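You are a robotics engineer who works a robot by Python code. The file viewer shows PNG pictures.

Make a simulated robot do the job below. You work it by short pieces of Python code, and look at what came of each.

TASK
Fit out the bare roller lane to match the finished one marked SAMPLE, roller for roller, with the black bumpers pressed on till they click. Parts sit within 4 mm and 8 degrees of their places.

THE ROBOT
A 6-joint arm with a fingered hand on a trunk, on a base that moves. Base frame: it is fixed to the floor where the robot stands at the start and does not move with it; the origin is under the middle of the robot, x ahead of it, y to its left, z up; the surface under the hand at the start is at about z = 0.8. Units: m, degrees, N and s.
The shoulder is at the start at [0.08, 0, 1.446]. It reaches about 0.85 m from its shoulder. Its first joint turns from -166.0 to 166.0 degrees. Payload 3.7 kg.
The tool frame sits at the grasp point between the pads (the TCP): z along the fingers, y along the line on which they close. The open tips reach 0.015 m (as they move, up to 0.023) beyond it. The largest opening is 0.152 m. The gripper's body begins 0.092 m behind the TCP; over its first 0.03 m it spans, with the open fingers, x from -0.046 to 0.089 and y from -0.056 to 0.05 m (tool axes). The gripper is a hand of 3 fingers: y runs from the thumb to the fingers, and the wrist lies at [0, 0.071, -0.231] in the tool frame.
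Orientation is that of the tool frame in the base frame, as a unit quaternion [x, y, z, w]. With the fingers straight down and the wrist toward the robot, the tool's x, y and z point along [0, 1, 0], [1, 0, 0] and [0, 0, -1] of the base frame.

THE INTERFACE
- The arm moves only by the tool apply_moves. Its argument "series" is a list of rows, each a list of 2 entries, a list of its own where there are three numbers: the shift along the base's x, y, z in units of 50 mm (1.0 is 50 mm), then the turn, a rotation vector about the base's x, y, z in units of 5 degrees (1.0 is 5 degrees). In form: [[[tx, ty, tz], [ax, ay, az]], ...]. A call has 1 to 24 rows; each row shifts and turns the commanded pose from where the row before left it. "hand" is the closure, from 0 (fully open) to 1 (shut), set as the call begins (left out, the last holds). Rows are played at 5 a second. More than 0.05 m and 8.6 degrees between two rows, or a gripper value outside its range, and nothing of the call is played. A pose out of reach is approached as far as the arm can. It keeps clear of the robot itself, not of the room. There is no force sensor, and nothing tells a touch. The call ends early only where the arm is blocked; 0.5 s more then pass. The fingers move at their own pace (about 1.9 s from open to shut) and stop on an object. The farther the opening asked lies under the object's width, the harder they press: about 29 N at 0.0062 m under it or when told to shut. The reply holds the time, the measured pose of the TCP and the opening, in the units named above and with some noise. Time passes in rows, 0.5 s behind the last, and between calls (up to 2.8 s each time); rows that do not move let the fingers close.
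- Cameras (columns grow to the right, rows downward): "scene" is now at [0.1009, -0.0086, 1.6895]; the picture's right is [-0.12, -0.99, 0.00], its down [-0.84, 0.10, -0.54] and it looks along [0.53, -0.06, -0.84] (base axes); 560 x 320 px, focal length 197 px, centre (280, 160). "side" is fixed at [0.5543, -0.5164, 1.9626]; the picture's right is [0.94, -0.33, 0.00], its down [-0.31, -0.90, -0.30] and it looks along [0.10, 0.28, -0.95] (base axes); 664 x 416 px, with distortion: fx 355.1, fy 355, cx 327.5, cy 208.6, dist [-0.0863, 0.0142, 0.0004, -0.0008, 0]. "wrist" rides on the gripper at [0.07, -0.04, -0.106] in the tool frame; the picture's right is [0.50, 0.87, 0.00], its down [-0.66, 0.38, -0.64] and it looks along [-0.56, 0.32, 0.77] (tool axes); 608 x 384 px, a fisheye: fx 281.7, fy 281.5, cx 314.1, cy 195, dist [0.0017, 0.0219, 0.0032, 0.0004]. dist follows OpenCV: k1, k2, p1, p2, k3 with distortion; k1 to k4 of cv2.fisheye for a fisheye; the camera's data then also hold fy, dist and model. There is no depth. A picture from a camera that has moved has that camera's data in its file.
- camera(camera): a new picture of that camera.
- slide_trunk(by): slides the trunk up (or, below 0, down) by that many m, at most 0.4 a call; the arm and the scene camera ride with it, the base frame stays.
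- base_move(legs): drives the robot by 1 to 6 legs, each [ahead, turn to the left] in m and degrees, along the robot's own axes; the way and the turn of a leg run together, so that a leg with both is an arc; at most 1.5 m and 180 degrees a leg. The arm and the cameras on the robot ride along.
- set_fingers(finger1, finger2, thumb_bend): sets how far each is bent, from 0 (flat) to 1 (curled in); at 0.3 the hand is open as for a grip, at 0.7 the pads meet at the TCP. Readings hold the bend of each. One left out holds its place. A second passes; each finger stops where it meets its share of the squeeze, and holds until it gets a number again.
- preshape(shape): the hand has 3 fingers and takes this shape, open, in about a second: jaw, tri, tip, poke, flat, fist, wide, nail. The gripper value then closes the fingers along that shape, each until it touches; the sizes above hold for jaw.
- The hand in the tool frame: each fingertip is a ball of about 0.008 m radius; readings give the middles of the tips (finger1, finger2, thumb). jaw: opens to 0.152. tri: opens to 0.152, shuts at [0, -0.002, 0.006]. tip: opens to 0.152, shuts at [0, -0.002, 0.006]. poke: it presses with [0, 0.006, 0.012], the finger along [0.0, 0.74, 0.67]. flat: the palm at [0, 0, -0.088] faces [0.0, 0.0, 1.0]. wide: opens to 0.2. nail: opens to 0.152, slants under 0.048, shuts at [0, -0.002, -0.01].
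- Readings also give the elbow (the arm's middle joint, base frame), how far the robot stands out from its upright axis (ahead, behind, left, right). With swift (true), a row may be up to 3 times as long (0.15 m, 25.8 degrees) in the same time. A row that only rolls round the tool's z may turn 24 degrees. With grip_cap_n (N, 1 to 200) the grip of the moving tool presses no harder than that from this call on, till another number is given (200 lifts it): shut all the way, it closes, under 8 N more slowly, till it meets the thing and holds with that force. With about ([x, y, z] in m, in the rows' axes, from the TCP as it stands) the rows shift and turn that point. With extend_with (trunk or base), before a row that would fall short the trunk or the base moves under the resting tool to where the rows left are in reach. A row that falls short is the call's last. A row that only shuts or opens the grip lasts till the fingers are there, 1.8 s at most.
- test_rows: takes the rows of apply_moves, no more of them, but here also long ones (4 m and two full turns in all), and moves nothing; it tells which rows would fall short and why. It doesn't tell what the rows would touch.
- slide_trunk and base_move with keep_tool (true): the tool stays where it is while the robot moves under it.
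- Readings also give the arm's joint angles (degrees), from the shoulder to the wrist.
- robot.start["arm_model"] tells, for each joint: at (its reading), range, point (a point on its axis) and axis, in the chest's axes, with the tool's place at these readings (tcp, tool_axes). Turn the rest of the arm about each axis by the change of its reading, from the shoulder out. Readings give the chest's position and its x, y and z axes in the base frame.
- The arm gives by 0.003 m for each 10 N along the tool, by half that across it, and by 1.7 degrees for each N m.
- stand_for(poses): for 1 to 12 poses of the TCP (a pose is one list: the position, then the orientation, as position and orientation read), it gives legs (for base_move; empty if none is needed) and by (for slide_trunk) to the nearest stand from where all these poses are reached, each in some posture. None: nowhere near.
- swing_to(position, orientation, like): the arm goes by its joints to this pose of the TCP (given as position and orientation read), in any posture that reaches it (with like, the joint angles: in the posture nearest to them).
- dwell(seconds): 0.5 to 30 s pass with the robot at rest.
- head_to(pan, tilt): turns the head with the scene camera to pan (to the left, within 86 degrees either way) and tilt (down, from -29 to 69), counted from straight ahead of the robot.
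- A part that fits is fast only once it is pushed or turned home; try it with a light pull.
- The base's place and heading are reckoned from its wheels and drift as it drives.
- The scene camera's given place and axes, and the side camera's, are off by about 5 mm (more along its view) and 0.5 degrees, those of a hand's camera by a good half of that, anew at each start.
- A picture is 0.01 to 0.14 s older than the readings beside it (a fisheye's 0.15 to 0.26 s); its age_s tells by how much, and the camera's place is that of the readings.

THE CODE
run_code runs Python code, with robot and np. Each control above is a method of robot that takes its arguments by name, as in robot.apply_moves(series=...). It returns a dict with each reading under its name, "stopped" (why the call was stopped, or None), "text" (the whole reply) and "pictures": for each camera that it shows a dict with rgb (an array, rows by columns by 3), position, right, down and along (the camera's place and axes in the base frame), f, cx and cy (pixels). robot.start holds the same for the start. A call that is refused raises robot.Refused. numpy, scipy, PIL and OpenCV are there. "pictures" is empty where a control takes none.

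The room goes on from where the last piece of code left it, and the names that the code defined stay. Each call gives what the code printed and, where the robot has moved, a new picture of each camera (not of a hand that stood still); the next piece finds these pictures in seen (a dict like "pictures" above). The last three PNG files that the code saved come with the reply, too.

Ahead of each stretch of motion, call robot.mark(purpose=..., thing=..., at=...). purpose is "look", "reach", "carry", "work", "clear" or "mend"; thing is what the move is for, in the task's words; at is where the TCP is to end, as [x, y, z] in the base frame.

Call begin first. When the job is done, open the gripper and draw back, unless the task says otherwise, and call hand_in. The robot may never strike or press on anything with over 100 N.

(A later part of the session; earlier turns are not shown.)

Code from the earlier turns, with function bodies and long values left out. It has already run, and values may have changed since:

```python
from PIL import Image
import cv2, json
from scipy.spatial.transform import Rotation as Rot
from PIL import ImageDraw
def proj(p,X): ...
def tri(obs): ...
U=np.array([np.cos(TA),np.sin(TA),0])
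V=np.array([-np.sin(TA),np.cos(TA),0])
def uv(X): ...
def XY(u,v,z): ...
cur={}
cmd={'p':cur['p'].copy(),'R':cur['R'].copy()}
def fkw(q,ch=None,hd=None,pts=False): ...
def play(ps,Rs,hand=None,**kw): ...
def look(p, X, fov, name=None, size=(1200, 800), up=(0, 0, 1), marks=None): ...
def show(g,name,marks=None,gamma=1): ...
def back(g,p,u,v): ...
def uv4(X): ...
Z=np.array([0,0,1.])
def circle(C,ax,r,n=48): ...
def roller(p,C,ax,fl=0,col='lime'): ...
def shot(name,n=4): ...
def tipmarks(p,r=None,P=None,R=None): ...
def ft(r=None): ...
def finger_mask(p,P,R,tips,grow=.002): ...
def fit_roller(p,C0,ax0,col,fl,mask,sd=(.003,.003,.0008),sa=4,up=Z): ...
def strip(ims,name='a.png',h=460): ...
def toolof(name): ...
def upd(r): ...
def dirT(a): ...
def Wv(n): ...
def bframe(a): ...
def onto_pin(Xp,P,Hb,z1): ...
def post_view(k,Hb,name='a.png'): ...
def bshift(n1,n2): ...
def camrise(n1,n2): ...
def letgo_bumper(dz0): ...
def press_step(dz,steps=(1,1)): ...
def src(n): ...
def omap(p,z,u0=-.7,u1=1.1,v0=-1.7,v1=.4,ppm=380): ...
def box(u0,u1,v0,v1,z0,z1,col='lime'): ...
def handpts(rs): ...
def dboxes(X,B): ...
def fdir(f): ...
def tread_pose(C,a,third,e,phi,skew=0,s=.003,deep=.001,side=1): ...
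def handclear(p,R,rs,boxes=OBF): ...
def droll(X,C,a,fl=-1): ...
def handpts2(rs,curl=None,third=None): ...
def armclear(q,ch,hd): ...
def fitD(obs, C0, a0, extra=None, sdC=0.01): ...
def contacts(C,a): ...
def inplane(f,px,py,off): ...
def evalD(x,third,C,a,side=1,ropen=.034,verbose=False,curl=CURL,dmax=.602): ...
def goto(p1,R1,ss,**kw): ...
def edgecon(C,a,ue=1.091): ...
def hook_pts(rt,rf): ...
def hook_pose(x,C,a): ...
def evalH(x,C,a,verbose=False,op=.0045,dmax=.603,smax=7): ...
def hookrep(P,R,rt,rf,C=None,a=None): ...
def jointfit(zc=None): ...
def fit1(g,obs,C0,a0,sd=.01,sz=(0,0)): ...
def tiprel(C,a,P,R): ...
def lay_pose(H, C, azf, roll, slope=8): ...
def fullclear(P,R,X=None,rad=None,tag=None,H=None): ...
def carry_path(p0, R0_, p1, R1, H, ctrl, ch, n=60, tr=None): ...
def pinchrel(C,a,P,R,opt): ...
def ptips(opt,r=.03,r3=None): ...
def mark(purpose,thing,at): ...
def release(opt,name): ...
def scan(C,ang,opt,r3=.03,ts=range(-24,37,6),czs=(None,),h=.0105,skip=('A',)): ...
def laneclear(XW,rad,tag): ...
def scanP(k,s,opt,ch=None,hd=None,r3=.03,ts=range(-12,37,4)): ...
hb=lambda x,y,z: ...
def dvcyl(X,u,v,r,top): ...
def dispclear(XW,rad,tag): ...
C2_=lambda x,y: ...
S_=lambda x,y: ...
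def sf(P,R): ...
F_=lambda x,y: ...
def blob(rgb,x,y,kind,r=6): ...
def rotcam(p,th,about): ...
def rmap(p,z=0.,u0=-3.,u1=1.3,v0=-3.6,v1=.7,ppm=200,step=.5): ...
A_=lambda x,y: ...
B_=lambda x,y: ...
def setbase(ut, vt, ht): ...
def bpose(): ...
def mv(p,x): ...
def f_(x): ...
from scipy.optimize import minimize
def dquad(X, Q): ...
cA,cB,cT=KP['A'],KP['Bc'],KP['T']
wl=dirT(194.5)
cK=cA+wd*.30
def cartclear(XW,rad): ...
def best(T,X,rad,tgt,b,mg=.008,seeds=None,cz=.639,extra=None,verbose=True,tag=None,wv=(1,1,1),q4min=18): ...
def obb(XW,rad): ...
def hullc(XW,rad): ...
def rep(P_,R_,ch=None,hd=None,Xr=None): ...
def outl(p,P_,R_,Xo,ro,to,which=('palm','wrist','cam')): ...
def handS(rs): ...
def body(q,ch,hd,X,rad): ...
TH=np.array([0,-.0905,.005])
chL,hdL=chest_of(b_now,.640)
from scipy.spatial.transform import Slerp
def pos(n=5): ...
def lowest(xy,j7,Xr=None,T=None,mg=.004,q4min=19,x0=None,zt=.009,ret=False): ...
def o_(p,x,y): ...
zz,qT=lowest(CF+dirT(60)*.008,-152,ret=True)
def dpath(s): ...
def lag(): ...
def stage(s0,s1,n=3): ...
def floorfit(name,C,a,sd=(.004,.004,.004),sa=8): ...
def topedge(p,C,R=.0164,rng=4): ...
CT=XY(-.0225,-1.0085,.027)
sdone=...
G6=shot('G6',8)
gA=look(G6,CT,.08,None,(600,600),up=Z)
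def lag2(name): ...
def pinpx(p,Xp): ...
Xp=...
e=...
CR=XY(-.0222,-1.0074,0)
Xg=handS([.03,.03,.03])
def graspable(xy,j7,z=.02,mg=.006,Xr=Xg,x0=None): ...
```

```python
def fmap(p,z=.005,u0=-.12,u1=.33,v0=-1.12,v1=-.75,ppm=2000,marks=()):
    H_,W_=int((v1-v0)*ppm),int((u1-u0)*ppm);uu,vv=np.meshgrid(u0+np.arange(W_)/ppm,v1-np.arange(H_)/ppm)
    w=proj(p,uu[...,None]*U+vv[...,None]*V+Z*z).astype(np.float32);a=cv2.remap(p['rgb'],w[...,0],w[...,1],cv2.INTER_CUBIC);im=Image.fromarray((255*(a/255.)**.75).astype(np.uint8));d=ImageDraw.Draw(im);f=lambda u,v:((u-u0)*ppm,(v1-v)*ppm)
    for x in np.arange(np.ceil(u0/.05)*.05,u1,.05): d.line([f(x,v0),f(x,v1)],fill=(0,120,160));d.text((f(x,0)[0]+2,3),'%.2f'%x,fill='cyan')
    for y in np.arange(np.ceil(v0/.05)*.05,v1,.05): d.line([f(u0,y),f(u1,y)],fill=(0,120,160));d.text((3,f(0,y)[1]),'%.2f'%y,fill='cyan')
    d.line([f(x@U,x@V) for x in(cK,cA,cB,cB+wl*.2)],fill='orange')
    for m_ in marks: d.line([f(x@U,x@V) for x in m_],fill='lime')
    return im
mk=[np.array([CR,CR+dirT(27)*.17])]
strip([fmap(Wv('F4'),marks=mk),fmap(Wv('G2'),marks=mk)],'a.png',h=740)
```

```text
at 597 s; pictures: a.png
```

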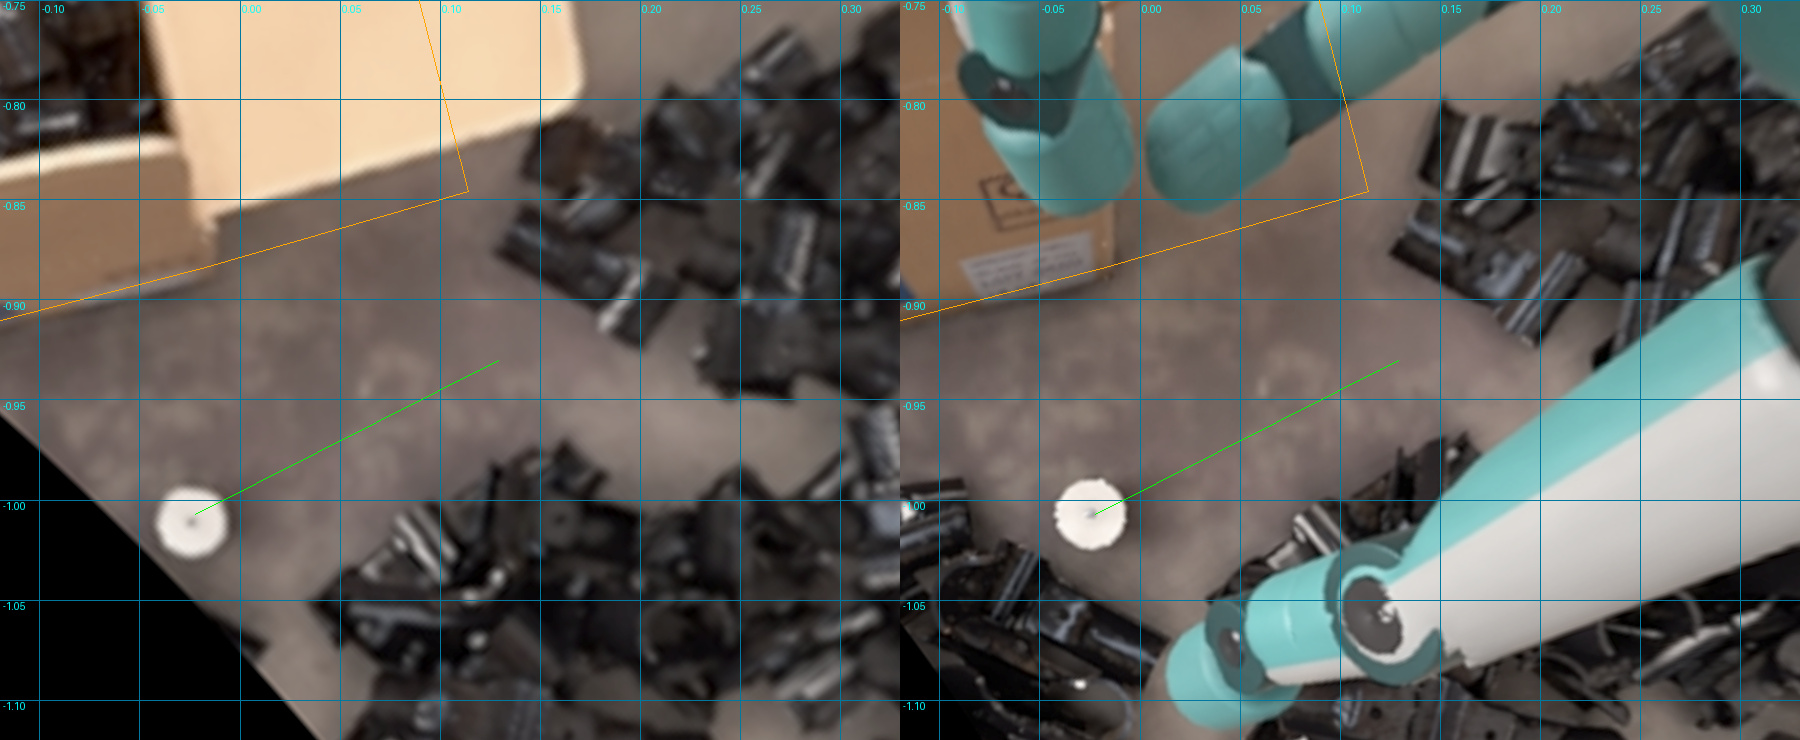

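```python
TH=np.array([0,-.0909,.0049]);X,rad,tag=handS([.0128,.0128,.0909])
def tippose(tgt,j7,q0_,Xr=None,T=None,q4min=19,want=.012):
    # the posture, near q0_, that puts the point T at tgt with the most room from the carton
    Xx,rr,tg=(X,rad,tag) if Xr is None else Xr;T=TH if T is None else T
    def Q(x): return np.array([x[0]*50,x[1]*50,0,x[2]*50,x[3]*50,x[4]*50,j7])
    xa=np.array([q0_[i] for i in(0,1,3,4,5)])/50
    def obj(x): return -x[5]+.02*np.sum((x[:5]-xa)**2)
    def eq(x): p,R=fkw(Q(x),chL,hdL);return (p+R@T-tgt)*10
    def con(x):
        p,R,XW,r2=body(Q(x),chL,hdL,Xx,rr);c=cartclear(XW,r2);return np.r_[(c-x[5]/10)*10,(XW[:,2]-r2+.0005)*10]
    bd=[(xa[0]-.12,xa[0]+.12),(0,2),(q4min/50,2),(-2,2),(-2.2,1),(-1,want*10)]
    r=minimize(obj,np.r_[xa,0],constraints=[dict(type='ineq',fun=con),dict(type='eq',fun=eq)],bounds=bd,method='SLSQP',options=dict(maxiter=150,ftol=1e-8))
    q=Q(r.x);p,R=fkw(q,chL,hdL);return q,R,r.x[5]*100,abs(eq(r.x)).max()*100
phi=35;dF=dirT(phi);q_=qT.copy();KEY=[]
for y,z in((-.005,.0425),(-.003,.040),(0,.0385),(.0024,.0372),(.01,.038),(.02,.0385),(.03,.037),(.04,.033),(.05,.026),(.058,.026)):
    q_,R_,c,e=tippose(CR+dF*y+Z*z,-154,q_);KEY.append((y,z,R_));print(y,z,'room %.1f err %.1f'%(c,e),end=' ');rep(CR+dF*y+Z*z-R_@TH,R_)
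```

```text
-0.005 0.0425 room 3.2 err 0.0 [ 0.018 -0.931  0.047] thumb [-0.026 -1.01   0.042] d 0.6064 [   8.   45.   19.  -15.  -25. -154.] carton 3 f1 hull -37 obb -74
-0.003 0.04 room 3.1 err 0.0 [ 0.019 -0.929  0.044] thumb [-0.025 -1.009  0.04 ] d 0.6064 [   8.   45.   19.  -15.  -24. -154.] carton 3 f1 hull -38 obb -77
0 0.0385 room 4.3 err 0.0 [ 0.021 -0.927  0.043] thumb [-0.022 -1.007  0.038] d 0.6060 [   7.   44.   20.  -15.  -25. -154.] carton 4 f1 hull -37 obb -78
0.0024 0.0372 room 4.9 err 0.0 [ 0.024 -0.926  0.043] thumb [-0.02  -1.006  0.037] d 0.6064 [   7.   45.   19.  -14.  -25. -154.] carton 5 palm hull -37 obb -77
0.01 0.038 room 9.8 err 0.0 [ 0.028 -0.921  0.047] thumb [-0.014 -1.002  0.038] d 0.6064 [   6.   45.   19.  -17.  -29. -154.] carton 10 f1 hull -27 obb -71
0.02 0.0385 room 12.0 err 0.0 [ 0.036 -0.916  0.052] thumb [-0.006 -0.996  0.038] d 0.6064 [   5.   46.   19.  -17.  -33. -154.] carton 13 palm hull -18 obb -65
0.03 0.037 room 12.0 err 0.0 [ 0.044 -0.911  0.054] thumb [ 0.002 -0.99   0.037] d 0.6064 [   4.   47.   19.  -17.  -36. -154.] carton 15 palm hull -12 obb -62
0.04 0.033 room 12.0 err 0.0 [ 0.051 -0.905  0.052] thumb [ 0.011 -0.984  0.033] d 0.6064 [   3.   47.   19.  -17.  -37. -154.] carton 15 palm hull -9 obb -61
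0.05 0.026 room 12.0 err 0.0 [ 0.059 -0.9    0.046] thumb [ 0.019 -0.979  0.026] d 0.6064 [   3.   46.   19.  -17.  -37. -154.] carton 14 wrist hull -10 obb -56
0.058 0.026 room 12.0 err 0.0 [ 0.065 -0.896  0.049] thumb [ 0.025 -0.974  0.026] d 0.6064 [   2.   46.   19.  -17.  -40. -154.] carton 17 wrist hull -9 obb -52
at 597 s; pictures: none, as the robot has not moved
```

```python
def tipnow(name): P_=toolof(name);return P_[0]+P_[1]@TH
def tipplay(pts,Rs_): return play([t-R_@TH for t,R_ in zip(pts,Rs_)],Rs_)
t0=cmd['p']+cmd['R']@TH;t1=CR+dF*KEY[0][0]+Z*KEY[0][1];Rr=list(Slerp([0,1],Rot.from_matrix([cmd['R'],KEY[0][2]]))([.3,.6,.85,1,1]).as_matrix())
pts=[t0+(t1-t0)*np.array([a_,a_,b_]) for a_,b_ in((.35,.2),(.7,.5),(.95,.8),(1,1),(1,1))]
for t,R_ in zip(pts,Rr): rep(t-R_@TH,R_)
tipplay(pts,Rr);ft()
def fview(name,C,a,fov=.08,fit=True):
    p=shot(name,8);lag2(name);t=tipnow(name);print('thumb',uv4(t),'along %.1f side %.1f'%((t-CR)@dF*1e3,(t-CR)@dirT(phi+90)*1e3))
    if fit:
        m=finger_mask(p,*toolof(name),cur['r']['fingertips'])
        for it in range(3): C,a,e=fit_roller(p,C,a,'W',0,m,sd=(.003,.003,.003),sa=6,up=dirT(phi+90))
        print('roller',uv4(C),'along %.1f side %.1f'%((C-CR)@dF*1e3,(C-CR)@dirT(phi+90)*1e3),'tilt %.1f az %.1f'%(np.degrees(np.arccos(a[2])),np.degrees(np.arctan2(a@V,a@U))))
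    g_=look(p,C+Z*.01,fov,None,(600,600),up=Z);P_=toolof(name)
    strip([show(g_,None,[],.85),show(g_,None,roller(g_,C,a+U*1e-4,0)+tipmarks(g_,None,*P_),.85)],'d.png',h=600);return C,a
Cr,ar=fview('G7',CR+Z*.016,Z+U*.001)
```

```text
[ 0.024 -0.929  0.058] thumb [-0.021 -1.007  0.05 ] d 0.6011 [   7.   41.   30.  -12.  -34. -156.] carton 7 palm hull -27 obb -70
[ 0.021 -0.93   0.054] thumb [-0.024 -1.009  0.047] d 0.6034 [   8.   43.   26.  -13.  -30. -156.] carton 5 palm hull -30 obb -72
[ 0.018 -0.931  0.05 ] thumb [-0.026 -1.01   0.044] d 0.6056 [   8.   44.   22.  -14.  -27. -155.] carton 4 f1 hull -35 obb -74
[ 0.018 -0.931  0.047] thumb [-0.026 -1.01   0.042] d 0.6064 [   8.   45.   19.  -15.  -25. -154.] carton 3 f1 hull -37 obb -74
[ 0.018 -0.931  0.047] thumb [-0.026 -1.01   0.042] d 0.6064 [   8.   45.   19.  -15.  -25. -154.] carton 3 f1 hull -37 obb -74
t 598.8 err [ 0.2 -1.4  2.3] [-0.16 -0.    0.16] q [   7.7   45.7   17.7  -14.7  -24.1 -154.2] chest [ 0.12685391 -0.33970719  0.6402    ] bend [0.69, 0.68, 0.3] open 0.0813
t 598.8 r [10.1 13.  90.9] z [5.6 7.1 4.9] bend [0.69, 0.68, 0.3] stopped None
by joints [ 1.4 -0.6  1.4] by camera pose [ 1.5 -2.8  0.9] turn 0.27
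thumb [-0.0247 -1.0131  0.0438] along -5.3 side -3.3
roller fit: shift (axial, along, up) mm [ 1.1 -0.6  0. ] axis deg [0. 0.] n 55 rms px 0.35
roller fit: shift (axial, along, up) mm [ 0.2 -0.   0.1] axis deg [0. 0.] n 54 rms px 0.35
roller fit: shift (axial, along, up) mm [ 0.2 -0.   0.1] axis deg [-0.  0.] n 55 rms px 0.35
roller [-0.0218 -1.0069  0.0174] along 0.6 side 0.2 tilt 0.0 az 47.0
at 599 s; pictures: scene, wrist, side, d.png
```

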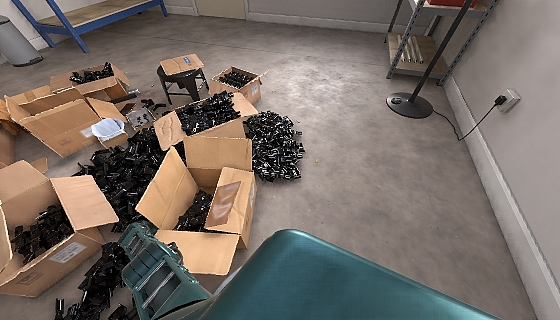

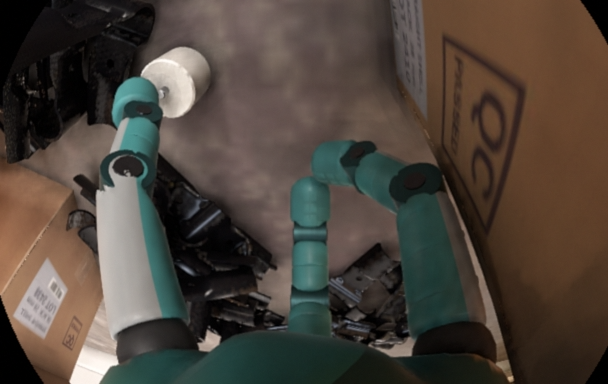

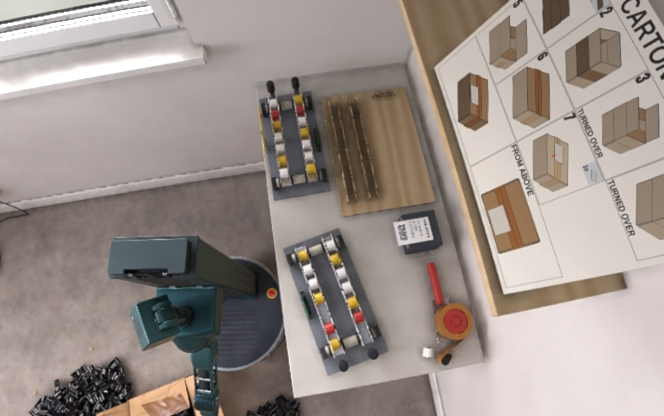

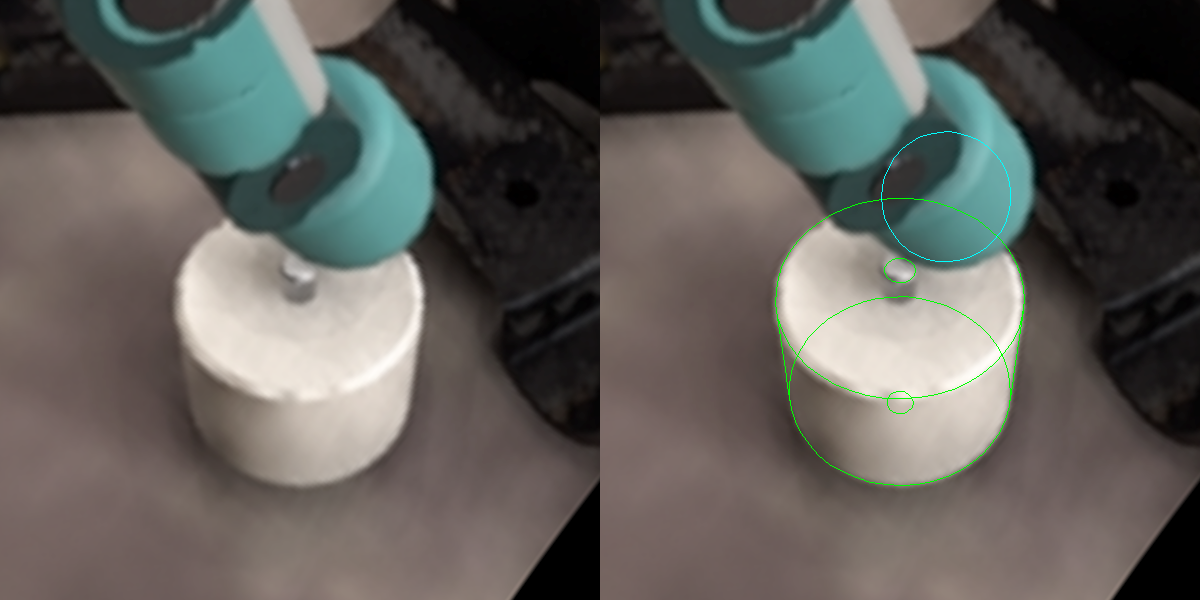

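```python
sd_=dirT(phi+90)*.001
KY=np.array([k[0] for k in KEY]);KS=Slerp(KY,Rot.from_matrix([k[2] for k in KEY]))
def kR(y): return KS(np.clip(y,KY[0],KY[-1])).as_matrix()
way=[(-.004,.0412),(-.0028,.040),(-.0015,.0392),(0,.0385),(.0015,.0377),(.003,.0372),(.005,.0372),(.0075,.0375),(.01,.038),(.013,.038),(.016,.038),(.018,.038)]
tipplay([CR+dF*y+Z*z+sd_ for y,z in way],[kR(y) for y,z in way]);ft()
th_=np.radians(38);a_=Z*np.cos(th_)+dF*np.sin(th_);C_=CR+dF*.0172+(-.0164*(dF*np.cos(th_)-Z*np.sin(th_))+.01175*a_)
Cr,ar=fview('G8',C_,a_)
```

```text
t 601.7 err [-0.7 -0.8  0.1] [-0.15 -0.06  0.16] q [   5.2   49.    12.3  -18.7  -28.5 -152.3] chest [ 0.12695641 -0.33960976  0.6401    ] bend [0.64, 0.68, 0.3] open 0.0883
t 601.7 r [18.9 13.  93.7] z [8.6 7.1 3.6] bend [0.64, 0.68, 0.3] stopped None
by joints [ 0.7  0.  -0.3] by camera pose [-0.7 -1.1  0.9] turn 0.26
thumb [-0.0087 -0.9974  0.0393] along 16.8 side 0.4
roller fit: shift (axial, along, up) mm [ 0.6 -3.9  2.2] axis deg [11.4  4.3] n 34 rms px 1.08
roller fit: shift (axial, along, up) mm [ 1.3 -1.   2.8] axis deg [-5.7 -2.4] n 41 rms px 1.14
roller fit: shift (axial, along, up) mm [-0.6 -1.   1. ] axis deg [ 9.3 -3.6] n 51 rms px 0.43
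roller [-0.0118 -0.9928  0.0169] along 16.8 side 6.0 tilt 23.2 az 30.6
at 602 s; pictures: scene, wrist, side, d.png
```

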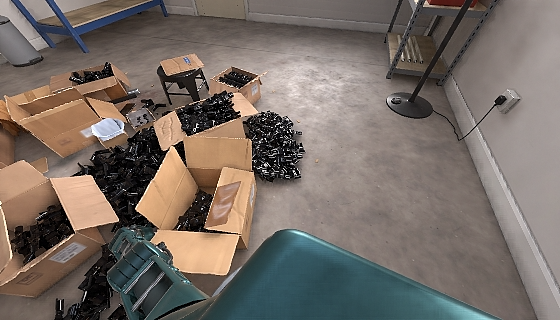

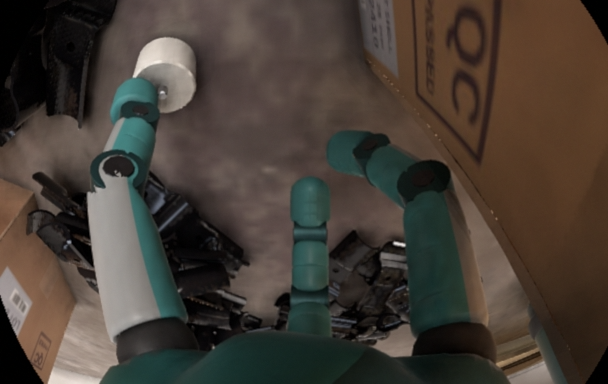

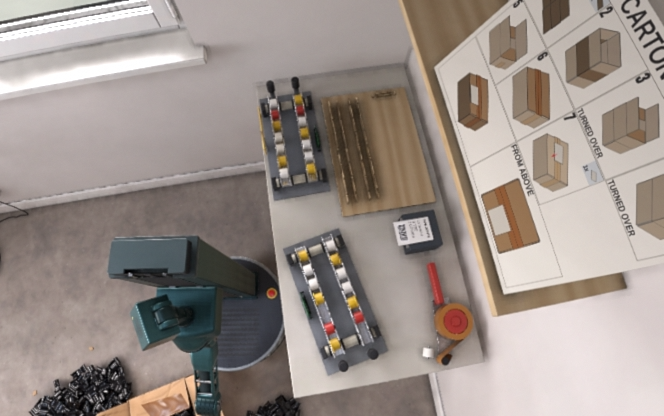

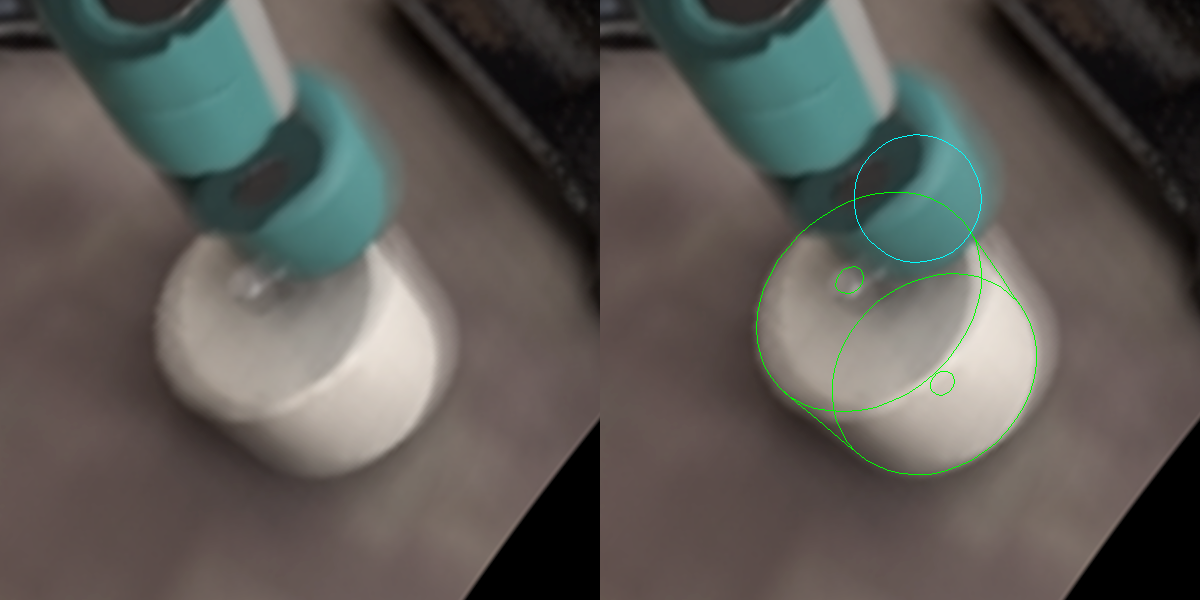

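```python
upd(robot.dwell(seconds=.5));ft();print(cur['r']['text'])
Cr,ar=fview('G9',Cr,ar)
show(Wv('G9'),None,tipmarks(Wv('G9'),None,*toolof('G9')),.7).resize((1216,768),Image.BICUBIC).save('a.png')
```

```text
t 602.5 r [18.9 13.  93.7] z [8.6 7.1 3.6] bend [0.64, 0.68, 0.3] stopped None
time: 602.5
position: [-0.093, -0.9097, 0.0508]
orientation: [0.304, 0.952, 0.043, 0.006]
opening: 0.0886
shape: fingers
bend: [0.64, 0.68, 0.3]
fingertips: [[0.0164, 0.0093, 0.0086], [-0.0115, 0.006, 0.0071], [0.0003, -0.0937, 0.0036]]
joint angles: [5.2, 48.9, 0.0, 12.4, -18.7, -28.4, -152.3]
elbow: [0.0187, -0.674, 0.4404]
trunk travel left (down, up): [-0.001, 0.839]
robot x, y, heading: [0.1434, -0.3356, -106.1]
stands out: [0.719, 0.268, 0.304, 0.304]
chest position: [0.1423, -0.3332, 0.6401]
chest axes: [[-0.2779, -0.9606, 0.0001], [0.9606, -0.2779, 0.0], [0.0, 0.0001, 1.0]]
head pan, tilt: [-65.1, 49.9]
by joints [ 0.8 -0.1 -0.7] by camera pose [-0.6 -0.9  0.5] turn 0.29
thumb [-0.0085 -0.9973  0.0389] along 17.0 side 0.4
roller fit: shift (axial, along, up) mm [ 0.3 -0.5  0.6] axis deg [ 2.8 -2.2] n 61 rms px 0.41
roller fit: shift (axial, along, up) mm [0.2 0.1 0.1] axis deg [0.2 0.2] n 61 rms px 0.42
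roller fit: shift (axial, along, up) mm [-0.1 -0.1 -0.1] axis deg [-0.5 -0.4] n 61 rms px 0.39
roller [-0.0117 -0.9919  0.017 ] along 17.5 side 6.6 tilt 21.0 az 23.2
at 603 s; pictures: scene, wrist, side, d.png, a.png
```

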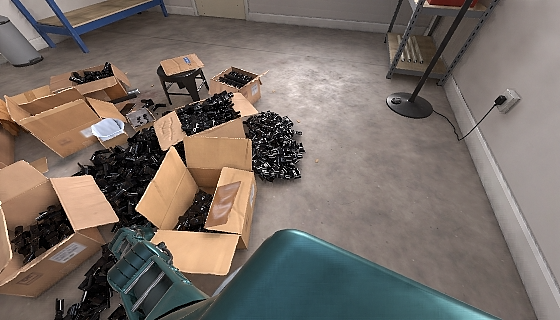

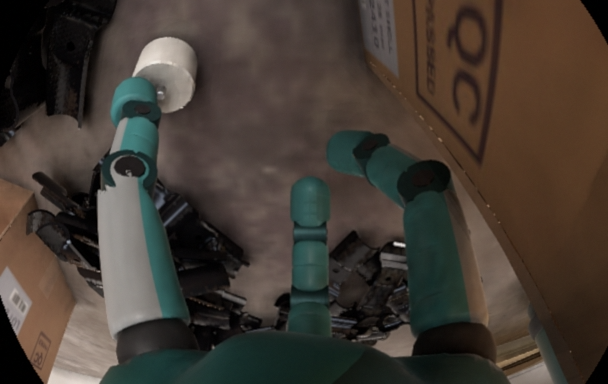

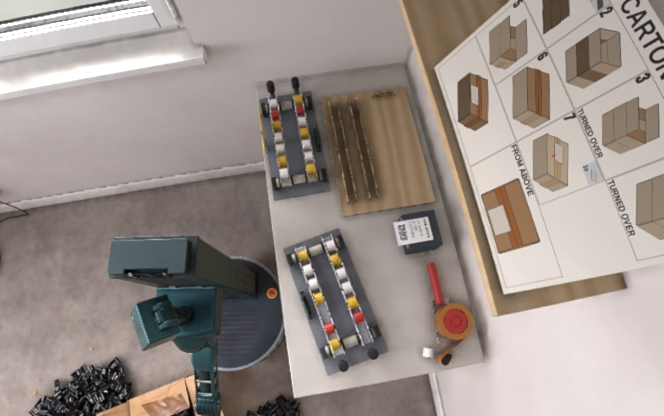

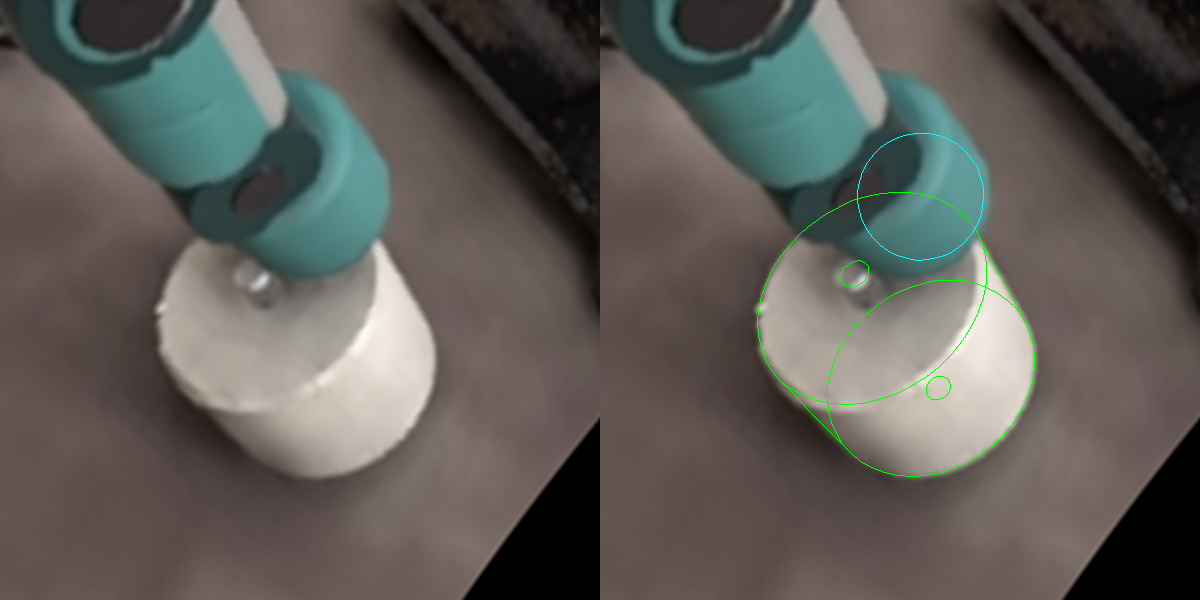

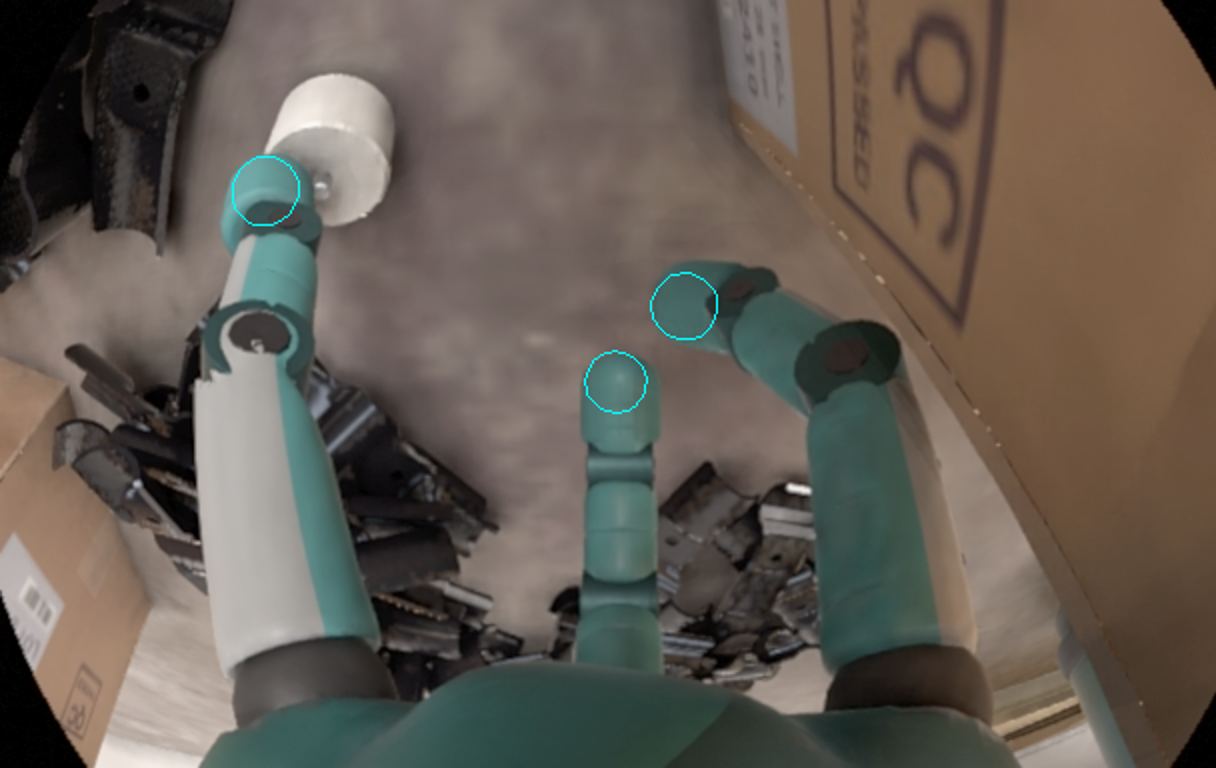

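```python
X,rad,tag=handS([.019,.0128,.0909])
phi=27;dF=dirT(phi);CR0=CR.copy();CR=Cr*[1,1,0]-dF*.0055
q_=cur['q'].copy();KEY=[]
for y,z,q4m in((-.004,.046,25),(-.001,.040,22),(.003,.039,24),(.01,.04,26),(.02,.041,27),(.03,.0395,27),(.04,.035,27),(.05,.027,27),(.06,.027,27)):
    q_,R_,c,e=tippose(CR+dF*y+Z*z,-154,q_,q4min=q4m);KEY.append((y,z,R_));print(y,z,'room %.1f err %.1f'%(c,e),end=' ');rep(CR+dF*y+Z*z-R_@TH,R_)
print(uv4(cmd['p']+cmd['R']@TH))
```

```text
-0.004 0.046 room 6.0 err 0.0 [ 0.025 -0.918  0.056] thumb [-0.02  -0.996  0.046] d 0.6011 [   6.   41.   30.  -16.  -37. -154.] carton 6 f1 hull -22 obb -70
-0.001 0.04 room 6.9 err 0.0 [ 0.027 -0.916  0.053] thumb [-0.017 -0.995  0.04 ] d 0.6055 [   6.   45.   22.  -16.  -34. -154.] carton 7 f1 hull -23 obb -66
0.003 0.039 room 8.9 err 0.0 [ 0.027 -0.913  0.051] thumb [-0.014 -0.993  0.039] d 0.6046 [   5.   44.   24.  -20.  -35. -154.] carton 9 f1 hull -19 obb -68
0.01 0.04 room 12.0 err 0.0 [ 0.032 -0.909  0.053] thumb [-0.008 -0.99   0.04 ] d 0.6036 [   3.   43.   26.  -22.  -38. -154.] carton 12 palm hull -11 obb -58
0.02 0.041 room 12.0 err 0.0 [ 0.041 -0.905  0.056] thumb [ 0.001 -0.985  0.041] d 0.6030 [   2.   43.   27.  -22.  -41. -154.] carton 14 palm hull -11 obb -51
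0.03 0.0395 room 12.0 err 0.0 [ 0.049 -0.901  0.057] thumb [ 0.01  -0.981  0.04 ] d 0.6030 [   1.   43.   27.  -22.  -43. -154.] carton 16 palm hull -11 obb -44
0.04 0.035 room 12.0 err 0.0 [ 0.058 -0.896  0.054] thumb [ 0.019 -0.976  0.035] d 0.6030 [   0.   43.   27.  -22.  -44. -154.] carton 18 palm hull -12 obb -42
0.05 0.027 room 12.0 err 0.0 [ 0.066 -0.891  0.047] thumb [ 0.028 -0.972  0.027] d 0.6030 [  -0.   42.   27.  -21.  -43. -154.] carton 15 wrist hull -12 obb -43
0.06 0.027 room 12.0 err 0.0 [ 0.074 -0.887  0.05 ] thumb [ 0.037 -0.967  0.027] d 0.6030 [  -1.   42.   27.  -21.  -46. -154.] carton 18 wrist hull -10 obb -36
[-0.008  -0.9963  0.038 ]
at 603 s; pictures: none, as the robot has not moved
```

```python
KY=np.array([k[0] for k in KEY]);KS=Slerp(KY,Rot.from_matrix([k[2] for k in KEY]))
t0=cmd['p']+cmd['R']@TH;t1=CR+dF*.0+Z*.046;Rr=list(Slerp([0,1],Rot.from_matrix([cmd['R'],kR(-.003)]))([0,.2,.5,.8,1,1]).as_matrix())
pts=[t0+Z*.002,t0+Z*.005]+[t0+(t1-t0)*np.array([a_,a_,1]) for a_ in(.25,.7,1,1)]
tipplay(pts,Rr);ft();upd(robot.dwell(seconds=.5))
Cr,ar=fview('G10',Cr,ar);ft()
```

```text
t 603.9 err [-0.9 -0.2 -1.2] [-0.08 -0.28  0.34] q [   6.    41.8   29.2  -15.   -36.9 -155.1] chest [ 0.12685391 -0.33970719  0.6403    ] bend [0.64, 0.68, 0.31] open 0.0866
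t 603.9 r [18.9 13.  90.8] z [8.6 7.1 3.4] bend [0.64, 0.68, 0.31] stopped None
by joints [ 0.5  0.1 -1. ] by camera pose [ 0.1 -2.3  0.9] turn 0.23
thumb [-0.0163 -0.9969  0.047 ] along -0.9 side -2.4
roller fit: shift (axial, along, up) mm [ 1.4  0.2 -3.2] axis deg [-0.9 -1. ] n 57 rms px 0.19
roller fit: shift (axial, along, up) mm [ 0. -0. -0.] axis deg [-0.3 -0.5] n 57 rms px 0.18
roller fit: shift (axial, along, up) mm [0.1 0.1 0.1] axis deg [0.4 0.6] n 57 rms px 0.19
roller [-0.01   -0.9946  0.0185] along 5.8 side -3.1 tilt 21.8 az 20.9
t 604.4 r [18.9 13.  90.8] z [8.6 7.1 3.4] bend [0.64, 0.68, 0.31] stopped None
at 604 s; pictures: scene, wrist, side, d.png
```

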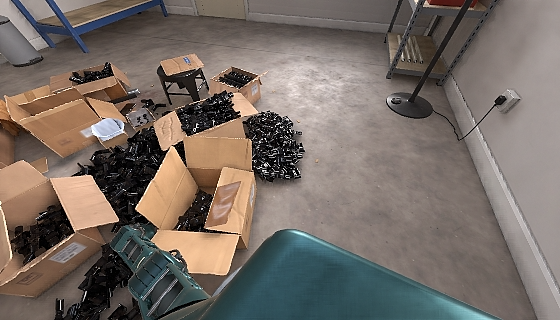

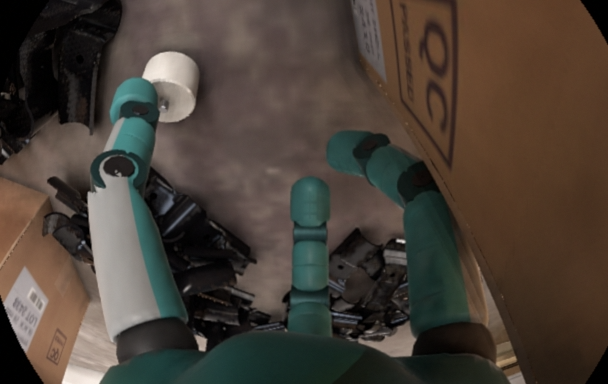

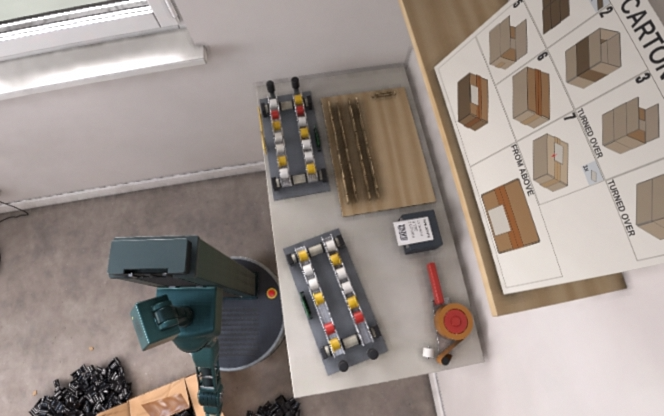

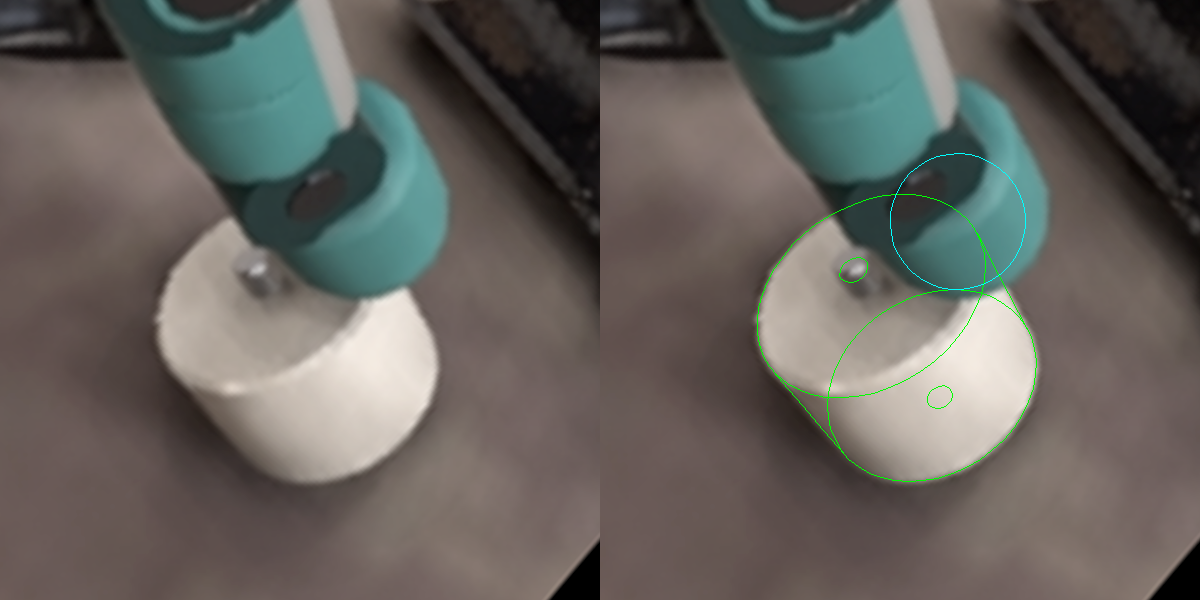

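```python
sd_=-dirT(phi+90)*.001
way=[(.0005,.0435),(.0015,.041),(.003,.0392),(.005,.0384),(.007,.0384),(.0095,.0386),(.012,.0388),(.0145,.039),(.017,.039),(.0195,.039),(.022,.039),(.0245,.0388),(.027,.0384),(.0295,.038),(.032,.0375),(.034,.037)]
tipplay([CR+dF*y+Z*z+sd_ for y,z in way],[kR(y) for y,z in way]);ft();upd(robot.dwell(seconds=.5));ft()
p=shot('G11',1);p=shot('G11',6);t=tipnow('G11');g_=look(p,t-Z*.018,.09,None,(700,700),up=Z);show(g_,'d.png',tipmarks(g_,None,*toolof('G11')),.8)
```

```text
t 608.2 err [-1.5 -1.7  1. ] [-0.6   0.18  0.33] q [   0.8   44.5   23.8  -22.6  -41.1 -153.1] chest [ 0.12706398 -0.33931239  0.6404    ] bend [0.64, 0.68, 0.3] open 0.0848
t 608.2 r [18.9 13.  89.2] z [8.6 7.1 4.1] bend [0.64, 0.68, 0.3] stopped None
t 608.7 r [18.9 13.  93.4] z [8.6 7.1 3. ] bend [0.64, 0.68, 0.3] stopped None
at 609 s; pictures: scene, wrist, side, d.png
```

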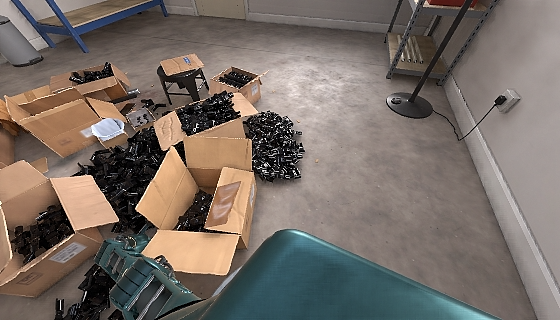

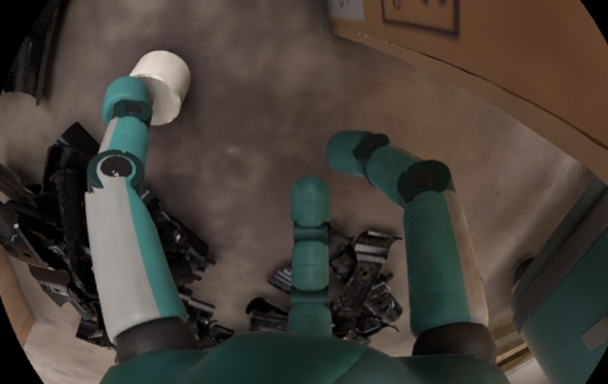

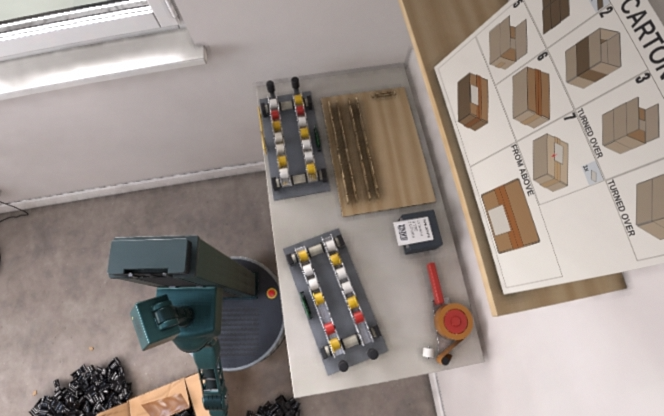

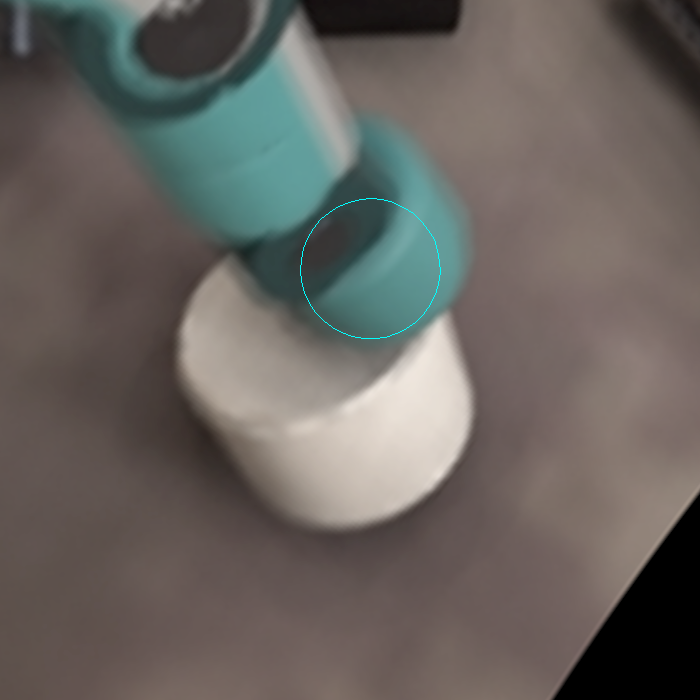

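```python
Cr,ar=fview('G12',Cr+dF*.027,ar);ft()
q_=cur['q'].copy();KEY2=[]
for y,z,q4m in((.034,.037,27),(.05,.038,27),(.07,.038,27),(.09,.038,27),(.11,.038,27),(.13,.038,27),(.145,.038,27)):
    q_,R_,c,e=tippose(CR+dF*y+Z*z,-154,q_,q4min=q4m,want=.018);KEY2.append((y,z,R_));print(y,z,'room %.1f err %.1f'%(c,e),end=' ');rep(CR+dF*y+Z*z-R_@TH,R_)
print('same turn:')
for y in(.05,.07,.09,.11,.13): rep(CR+dF*y+Z*.038-cmd['R']@TH,cmd['R'])
print('tips',[uv(cur['p']+cur['R']@np.array(t)) for t in cur['r']['fingertips']])
```

```text
by joints [ 0.  -1.5  0. ] by camera pose [ 0.5 -0.1 -0.6] turn 0.48
thumb [ 0.0148 -0.9803  0.0371] along 34.4 side -1.6
roller fit: shift (axial, along, up) mm [-0.2 -3.9  3.1] axis deg [ 6.4 -8.9] n 55 rms px 0.32
roller fit: shift (axial, along, up) mm [-0.  0. -0.] axis deg [ 0.1 -0.3] n 53 rms px 0.35
roller fit: shift (axial, along, up) mm [0. 0. 0.] axis deg [-0.  -0.1] n 53 rms px 0.33
roller [ 0.0159 -0.978   0.017 ] along 36.4 side -0.1 tilt 19.1 az -10.7
t 608.7 r [18.9 13.  93.4] z [8.6 7.1 3. ] bend [0.64, 0.68, 0.3] stopped None
0.034 0.037 room 18.0 err 0.0 [ 0.052 -0.898  0.055] thumb [ 0.014 -0.979  0.037] d 0.6030 [   0.   43.   27.  -23.  -43. -154.] carton 18 palm hull -12 obb -43
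0.05 0.038 room 18.0 err 0.0 [ 0.066 -0.892  0.06 ] thumb [ 0.028 -0.972  0.038] d 0.6030 [  -1.   43.   27.  -23.  -47. -154.] carton 21 palm hull -11 obb -33
0.07 0.038 room 18.0 err 0.0 [ 0.083 -0.884  0.064] thumb [ 0.046 -0.963  0.038] d 0.6030 [  -3.   44.   27.  -23.  -51. -154.] carton 24 palm hull -7 obb -18
0.09 0.038 room 18.0 err 0.0 [ 0.1   -0.876  0.068] thumb [ 0.064 -0.954  0.038] d 0.6030 [  -5.   44.   27.  -23.  -54. -154.] carton 28 palm hull -1 obb -11
0.11 0.038 room 18.0 err 0.0 [ 0.117 -0.868  0.072] thumb [ 0.081 -0.944  0.038] d 0.6030 [  -7.   45.   27.  -22.  -58. -154.] carton 31 palm hull 8 obb -12
0.13 0.038 room 18.0 err 0.0 [ 0.134 -0.86   0.075] thumb [ 0.099 -0.935  0.038] d 0.6030 [  -9.   45.   27.  -22.  -60. -154.] carton 35 palm hull 15 obb -13
0.145 0.038 room 18.0 err 0.0 [ 0.146 -0.854  0.077] thumb [ 0.113 -0.929  0.038] d 0.6030 [ -11.   45.   27.  -21.  -62. -154.] carton 37 palm hull 21 obb -4
same turn:
[ 0.067 -0.892  0.056] thumb [ 0.028 -0.972  0.038] d 0.5953 [  -1.   39.   36.  -21.  -48. -155.] carton 16 palm hull -15 obb -38
[ 0.085 -0.883  0.056] thumb [ 0.046 -0.963  0.038] d 0.5865 [  -3.   35.   44.  -21.  -52. -154.] carton 10 wrist hull -8 obb -19
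[ 0.103 -0.873  0.056] thumb [ 0.064 -0.954  0.038] d 0.5783 [  -5.   32.   49.  -21.  -56. -153.] carton 5 wrist hull -2 obb -21
[ 0.12  -0.864  0.056] thumb [ 0.081 -0.944  0.038] d 0.5706 [  -7.   29.   54.  -22.  -58. -151.] carton 5 wrist hull 1 obb -26
[ 0.138 -0.855  0.056] thumb [ 0.099 -0.935  0.038] d 0.5635 [  -9.   27.   58.  -23.  -61. -149.] carton 13 wrist hull -3 obb -7
tips [array([ 0.042, -0.886,  0.051]), array([ 0.066, -0.9  ,  0.049]), array([ 0.014, -0.985,  0.04 ])]
at 609 s; pictures: d.png
```

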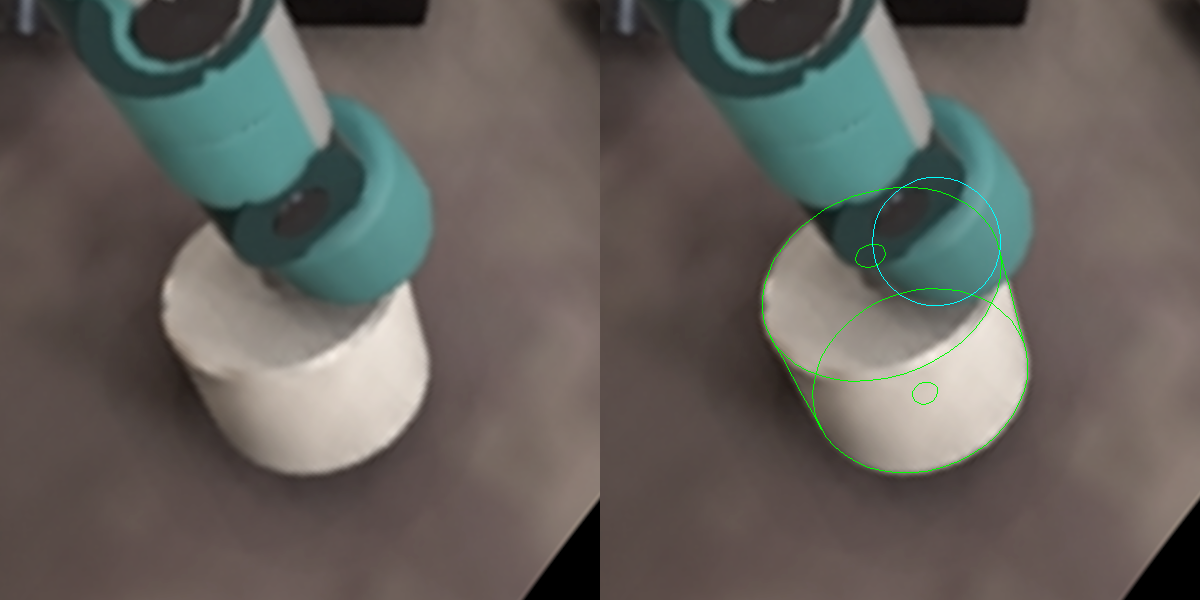

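```python
KY=np.array([k[0] for k in KEY2]);KS=Slerp(KY,Rot.from_matrix([k[2] for k in KEY2]))
ys=.034+np.cumsum([.0015,.0025]+[.003]*11+[.002,.001])
tipplay([CR+dF*y+Z*.0373+sd_ for y in ys],[kR(y) for y in ys]);ft();upd(robot.dwell(seconds=.5));ft();shot('x',2)
Cr,ar=fview('G13',Cr+dF*(ys[-1]-.034),ar)
```

```text
t 612.9 err [-0.1 -0.1 -1.1] [-0.07  0.15  0.23] q [  -3.9   45.3   24.   -23.6  -49.9 -153.2] chest [ 0.12695641 -0.33960976  0.6403    ] bend [0.64, 0.68, 0.31] open 0.0882
t 612.9 r [18.9 13.  93.4] z [8.6 7.1 3. ] bend [0.64, 0.68, 0.31] stopped None
t 613.5 r [18.9 13.  92.6] z [8.6 7.1 4. ] bend [0.64, 0.68, 0.3] stopped None
by joints [ 0.7  0.2 -0.4] by camera pose [-0.8 -1.6  0.4] turn 0.53
thumb [ 0.0491 -0.9636  0.0384] along 72.5 side -2.4
roller fit: shift (axial, along, up) mm [-0.5 -0.1  4.9] axis deg [-0.4 -1.6] n 55 rms px 0.17
roller fit: shift (axial, along, up) mm [0.1 0.  0. ] axis deg [-0.2 -0.4] n 55 rms px 0.17
roller fit: shift (axial, along, up) mm [-0.1 -0.  -0. ] axis deg [-0.1 -0. ] n 54 rms px 0.18
roller [ 0.0496 -0.9553  0.0176] along 76.7 side 4.8 tilt 20.9 az -14.1
at 614 s; pictures: scene, wrist, side, d.png
```

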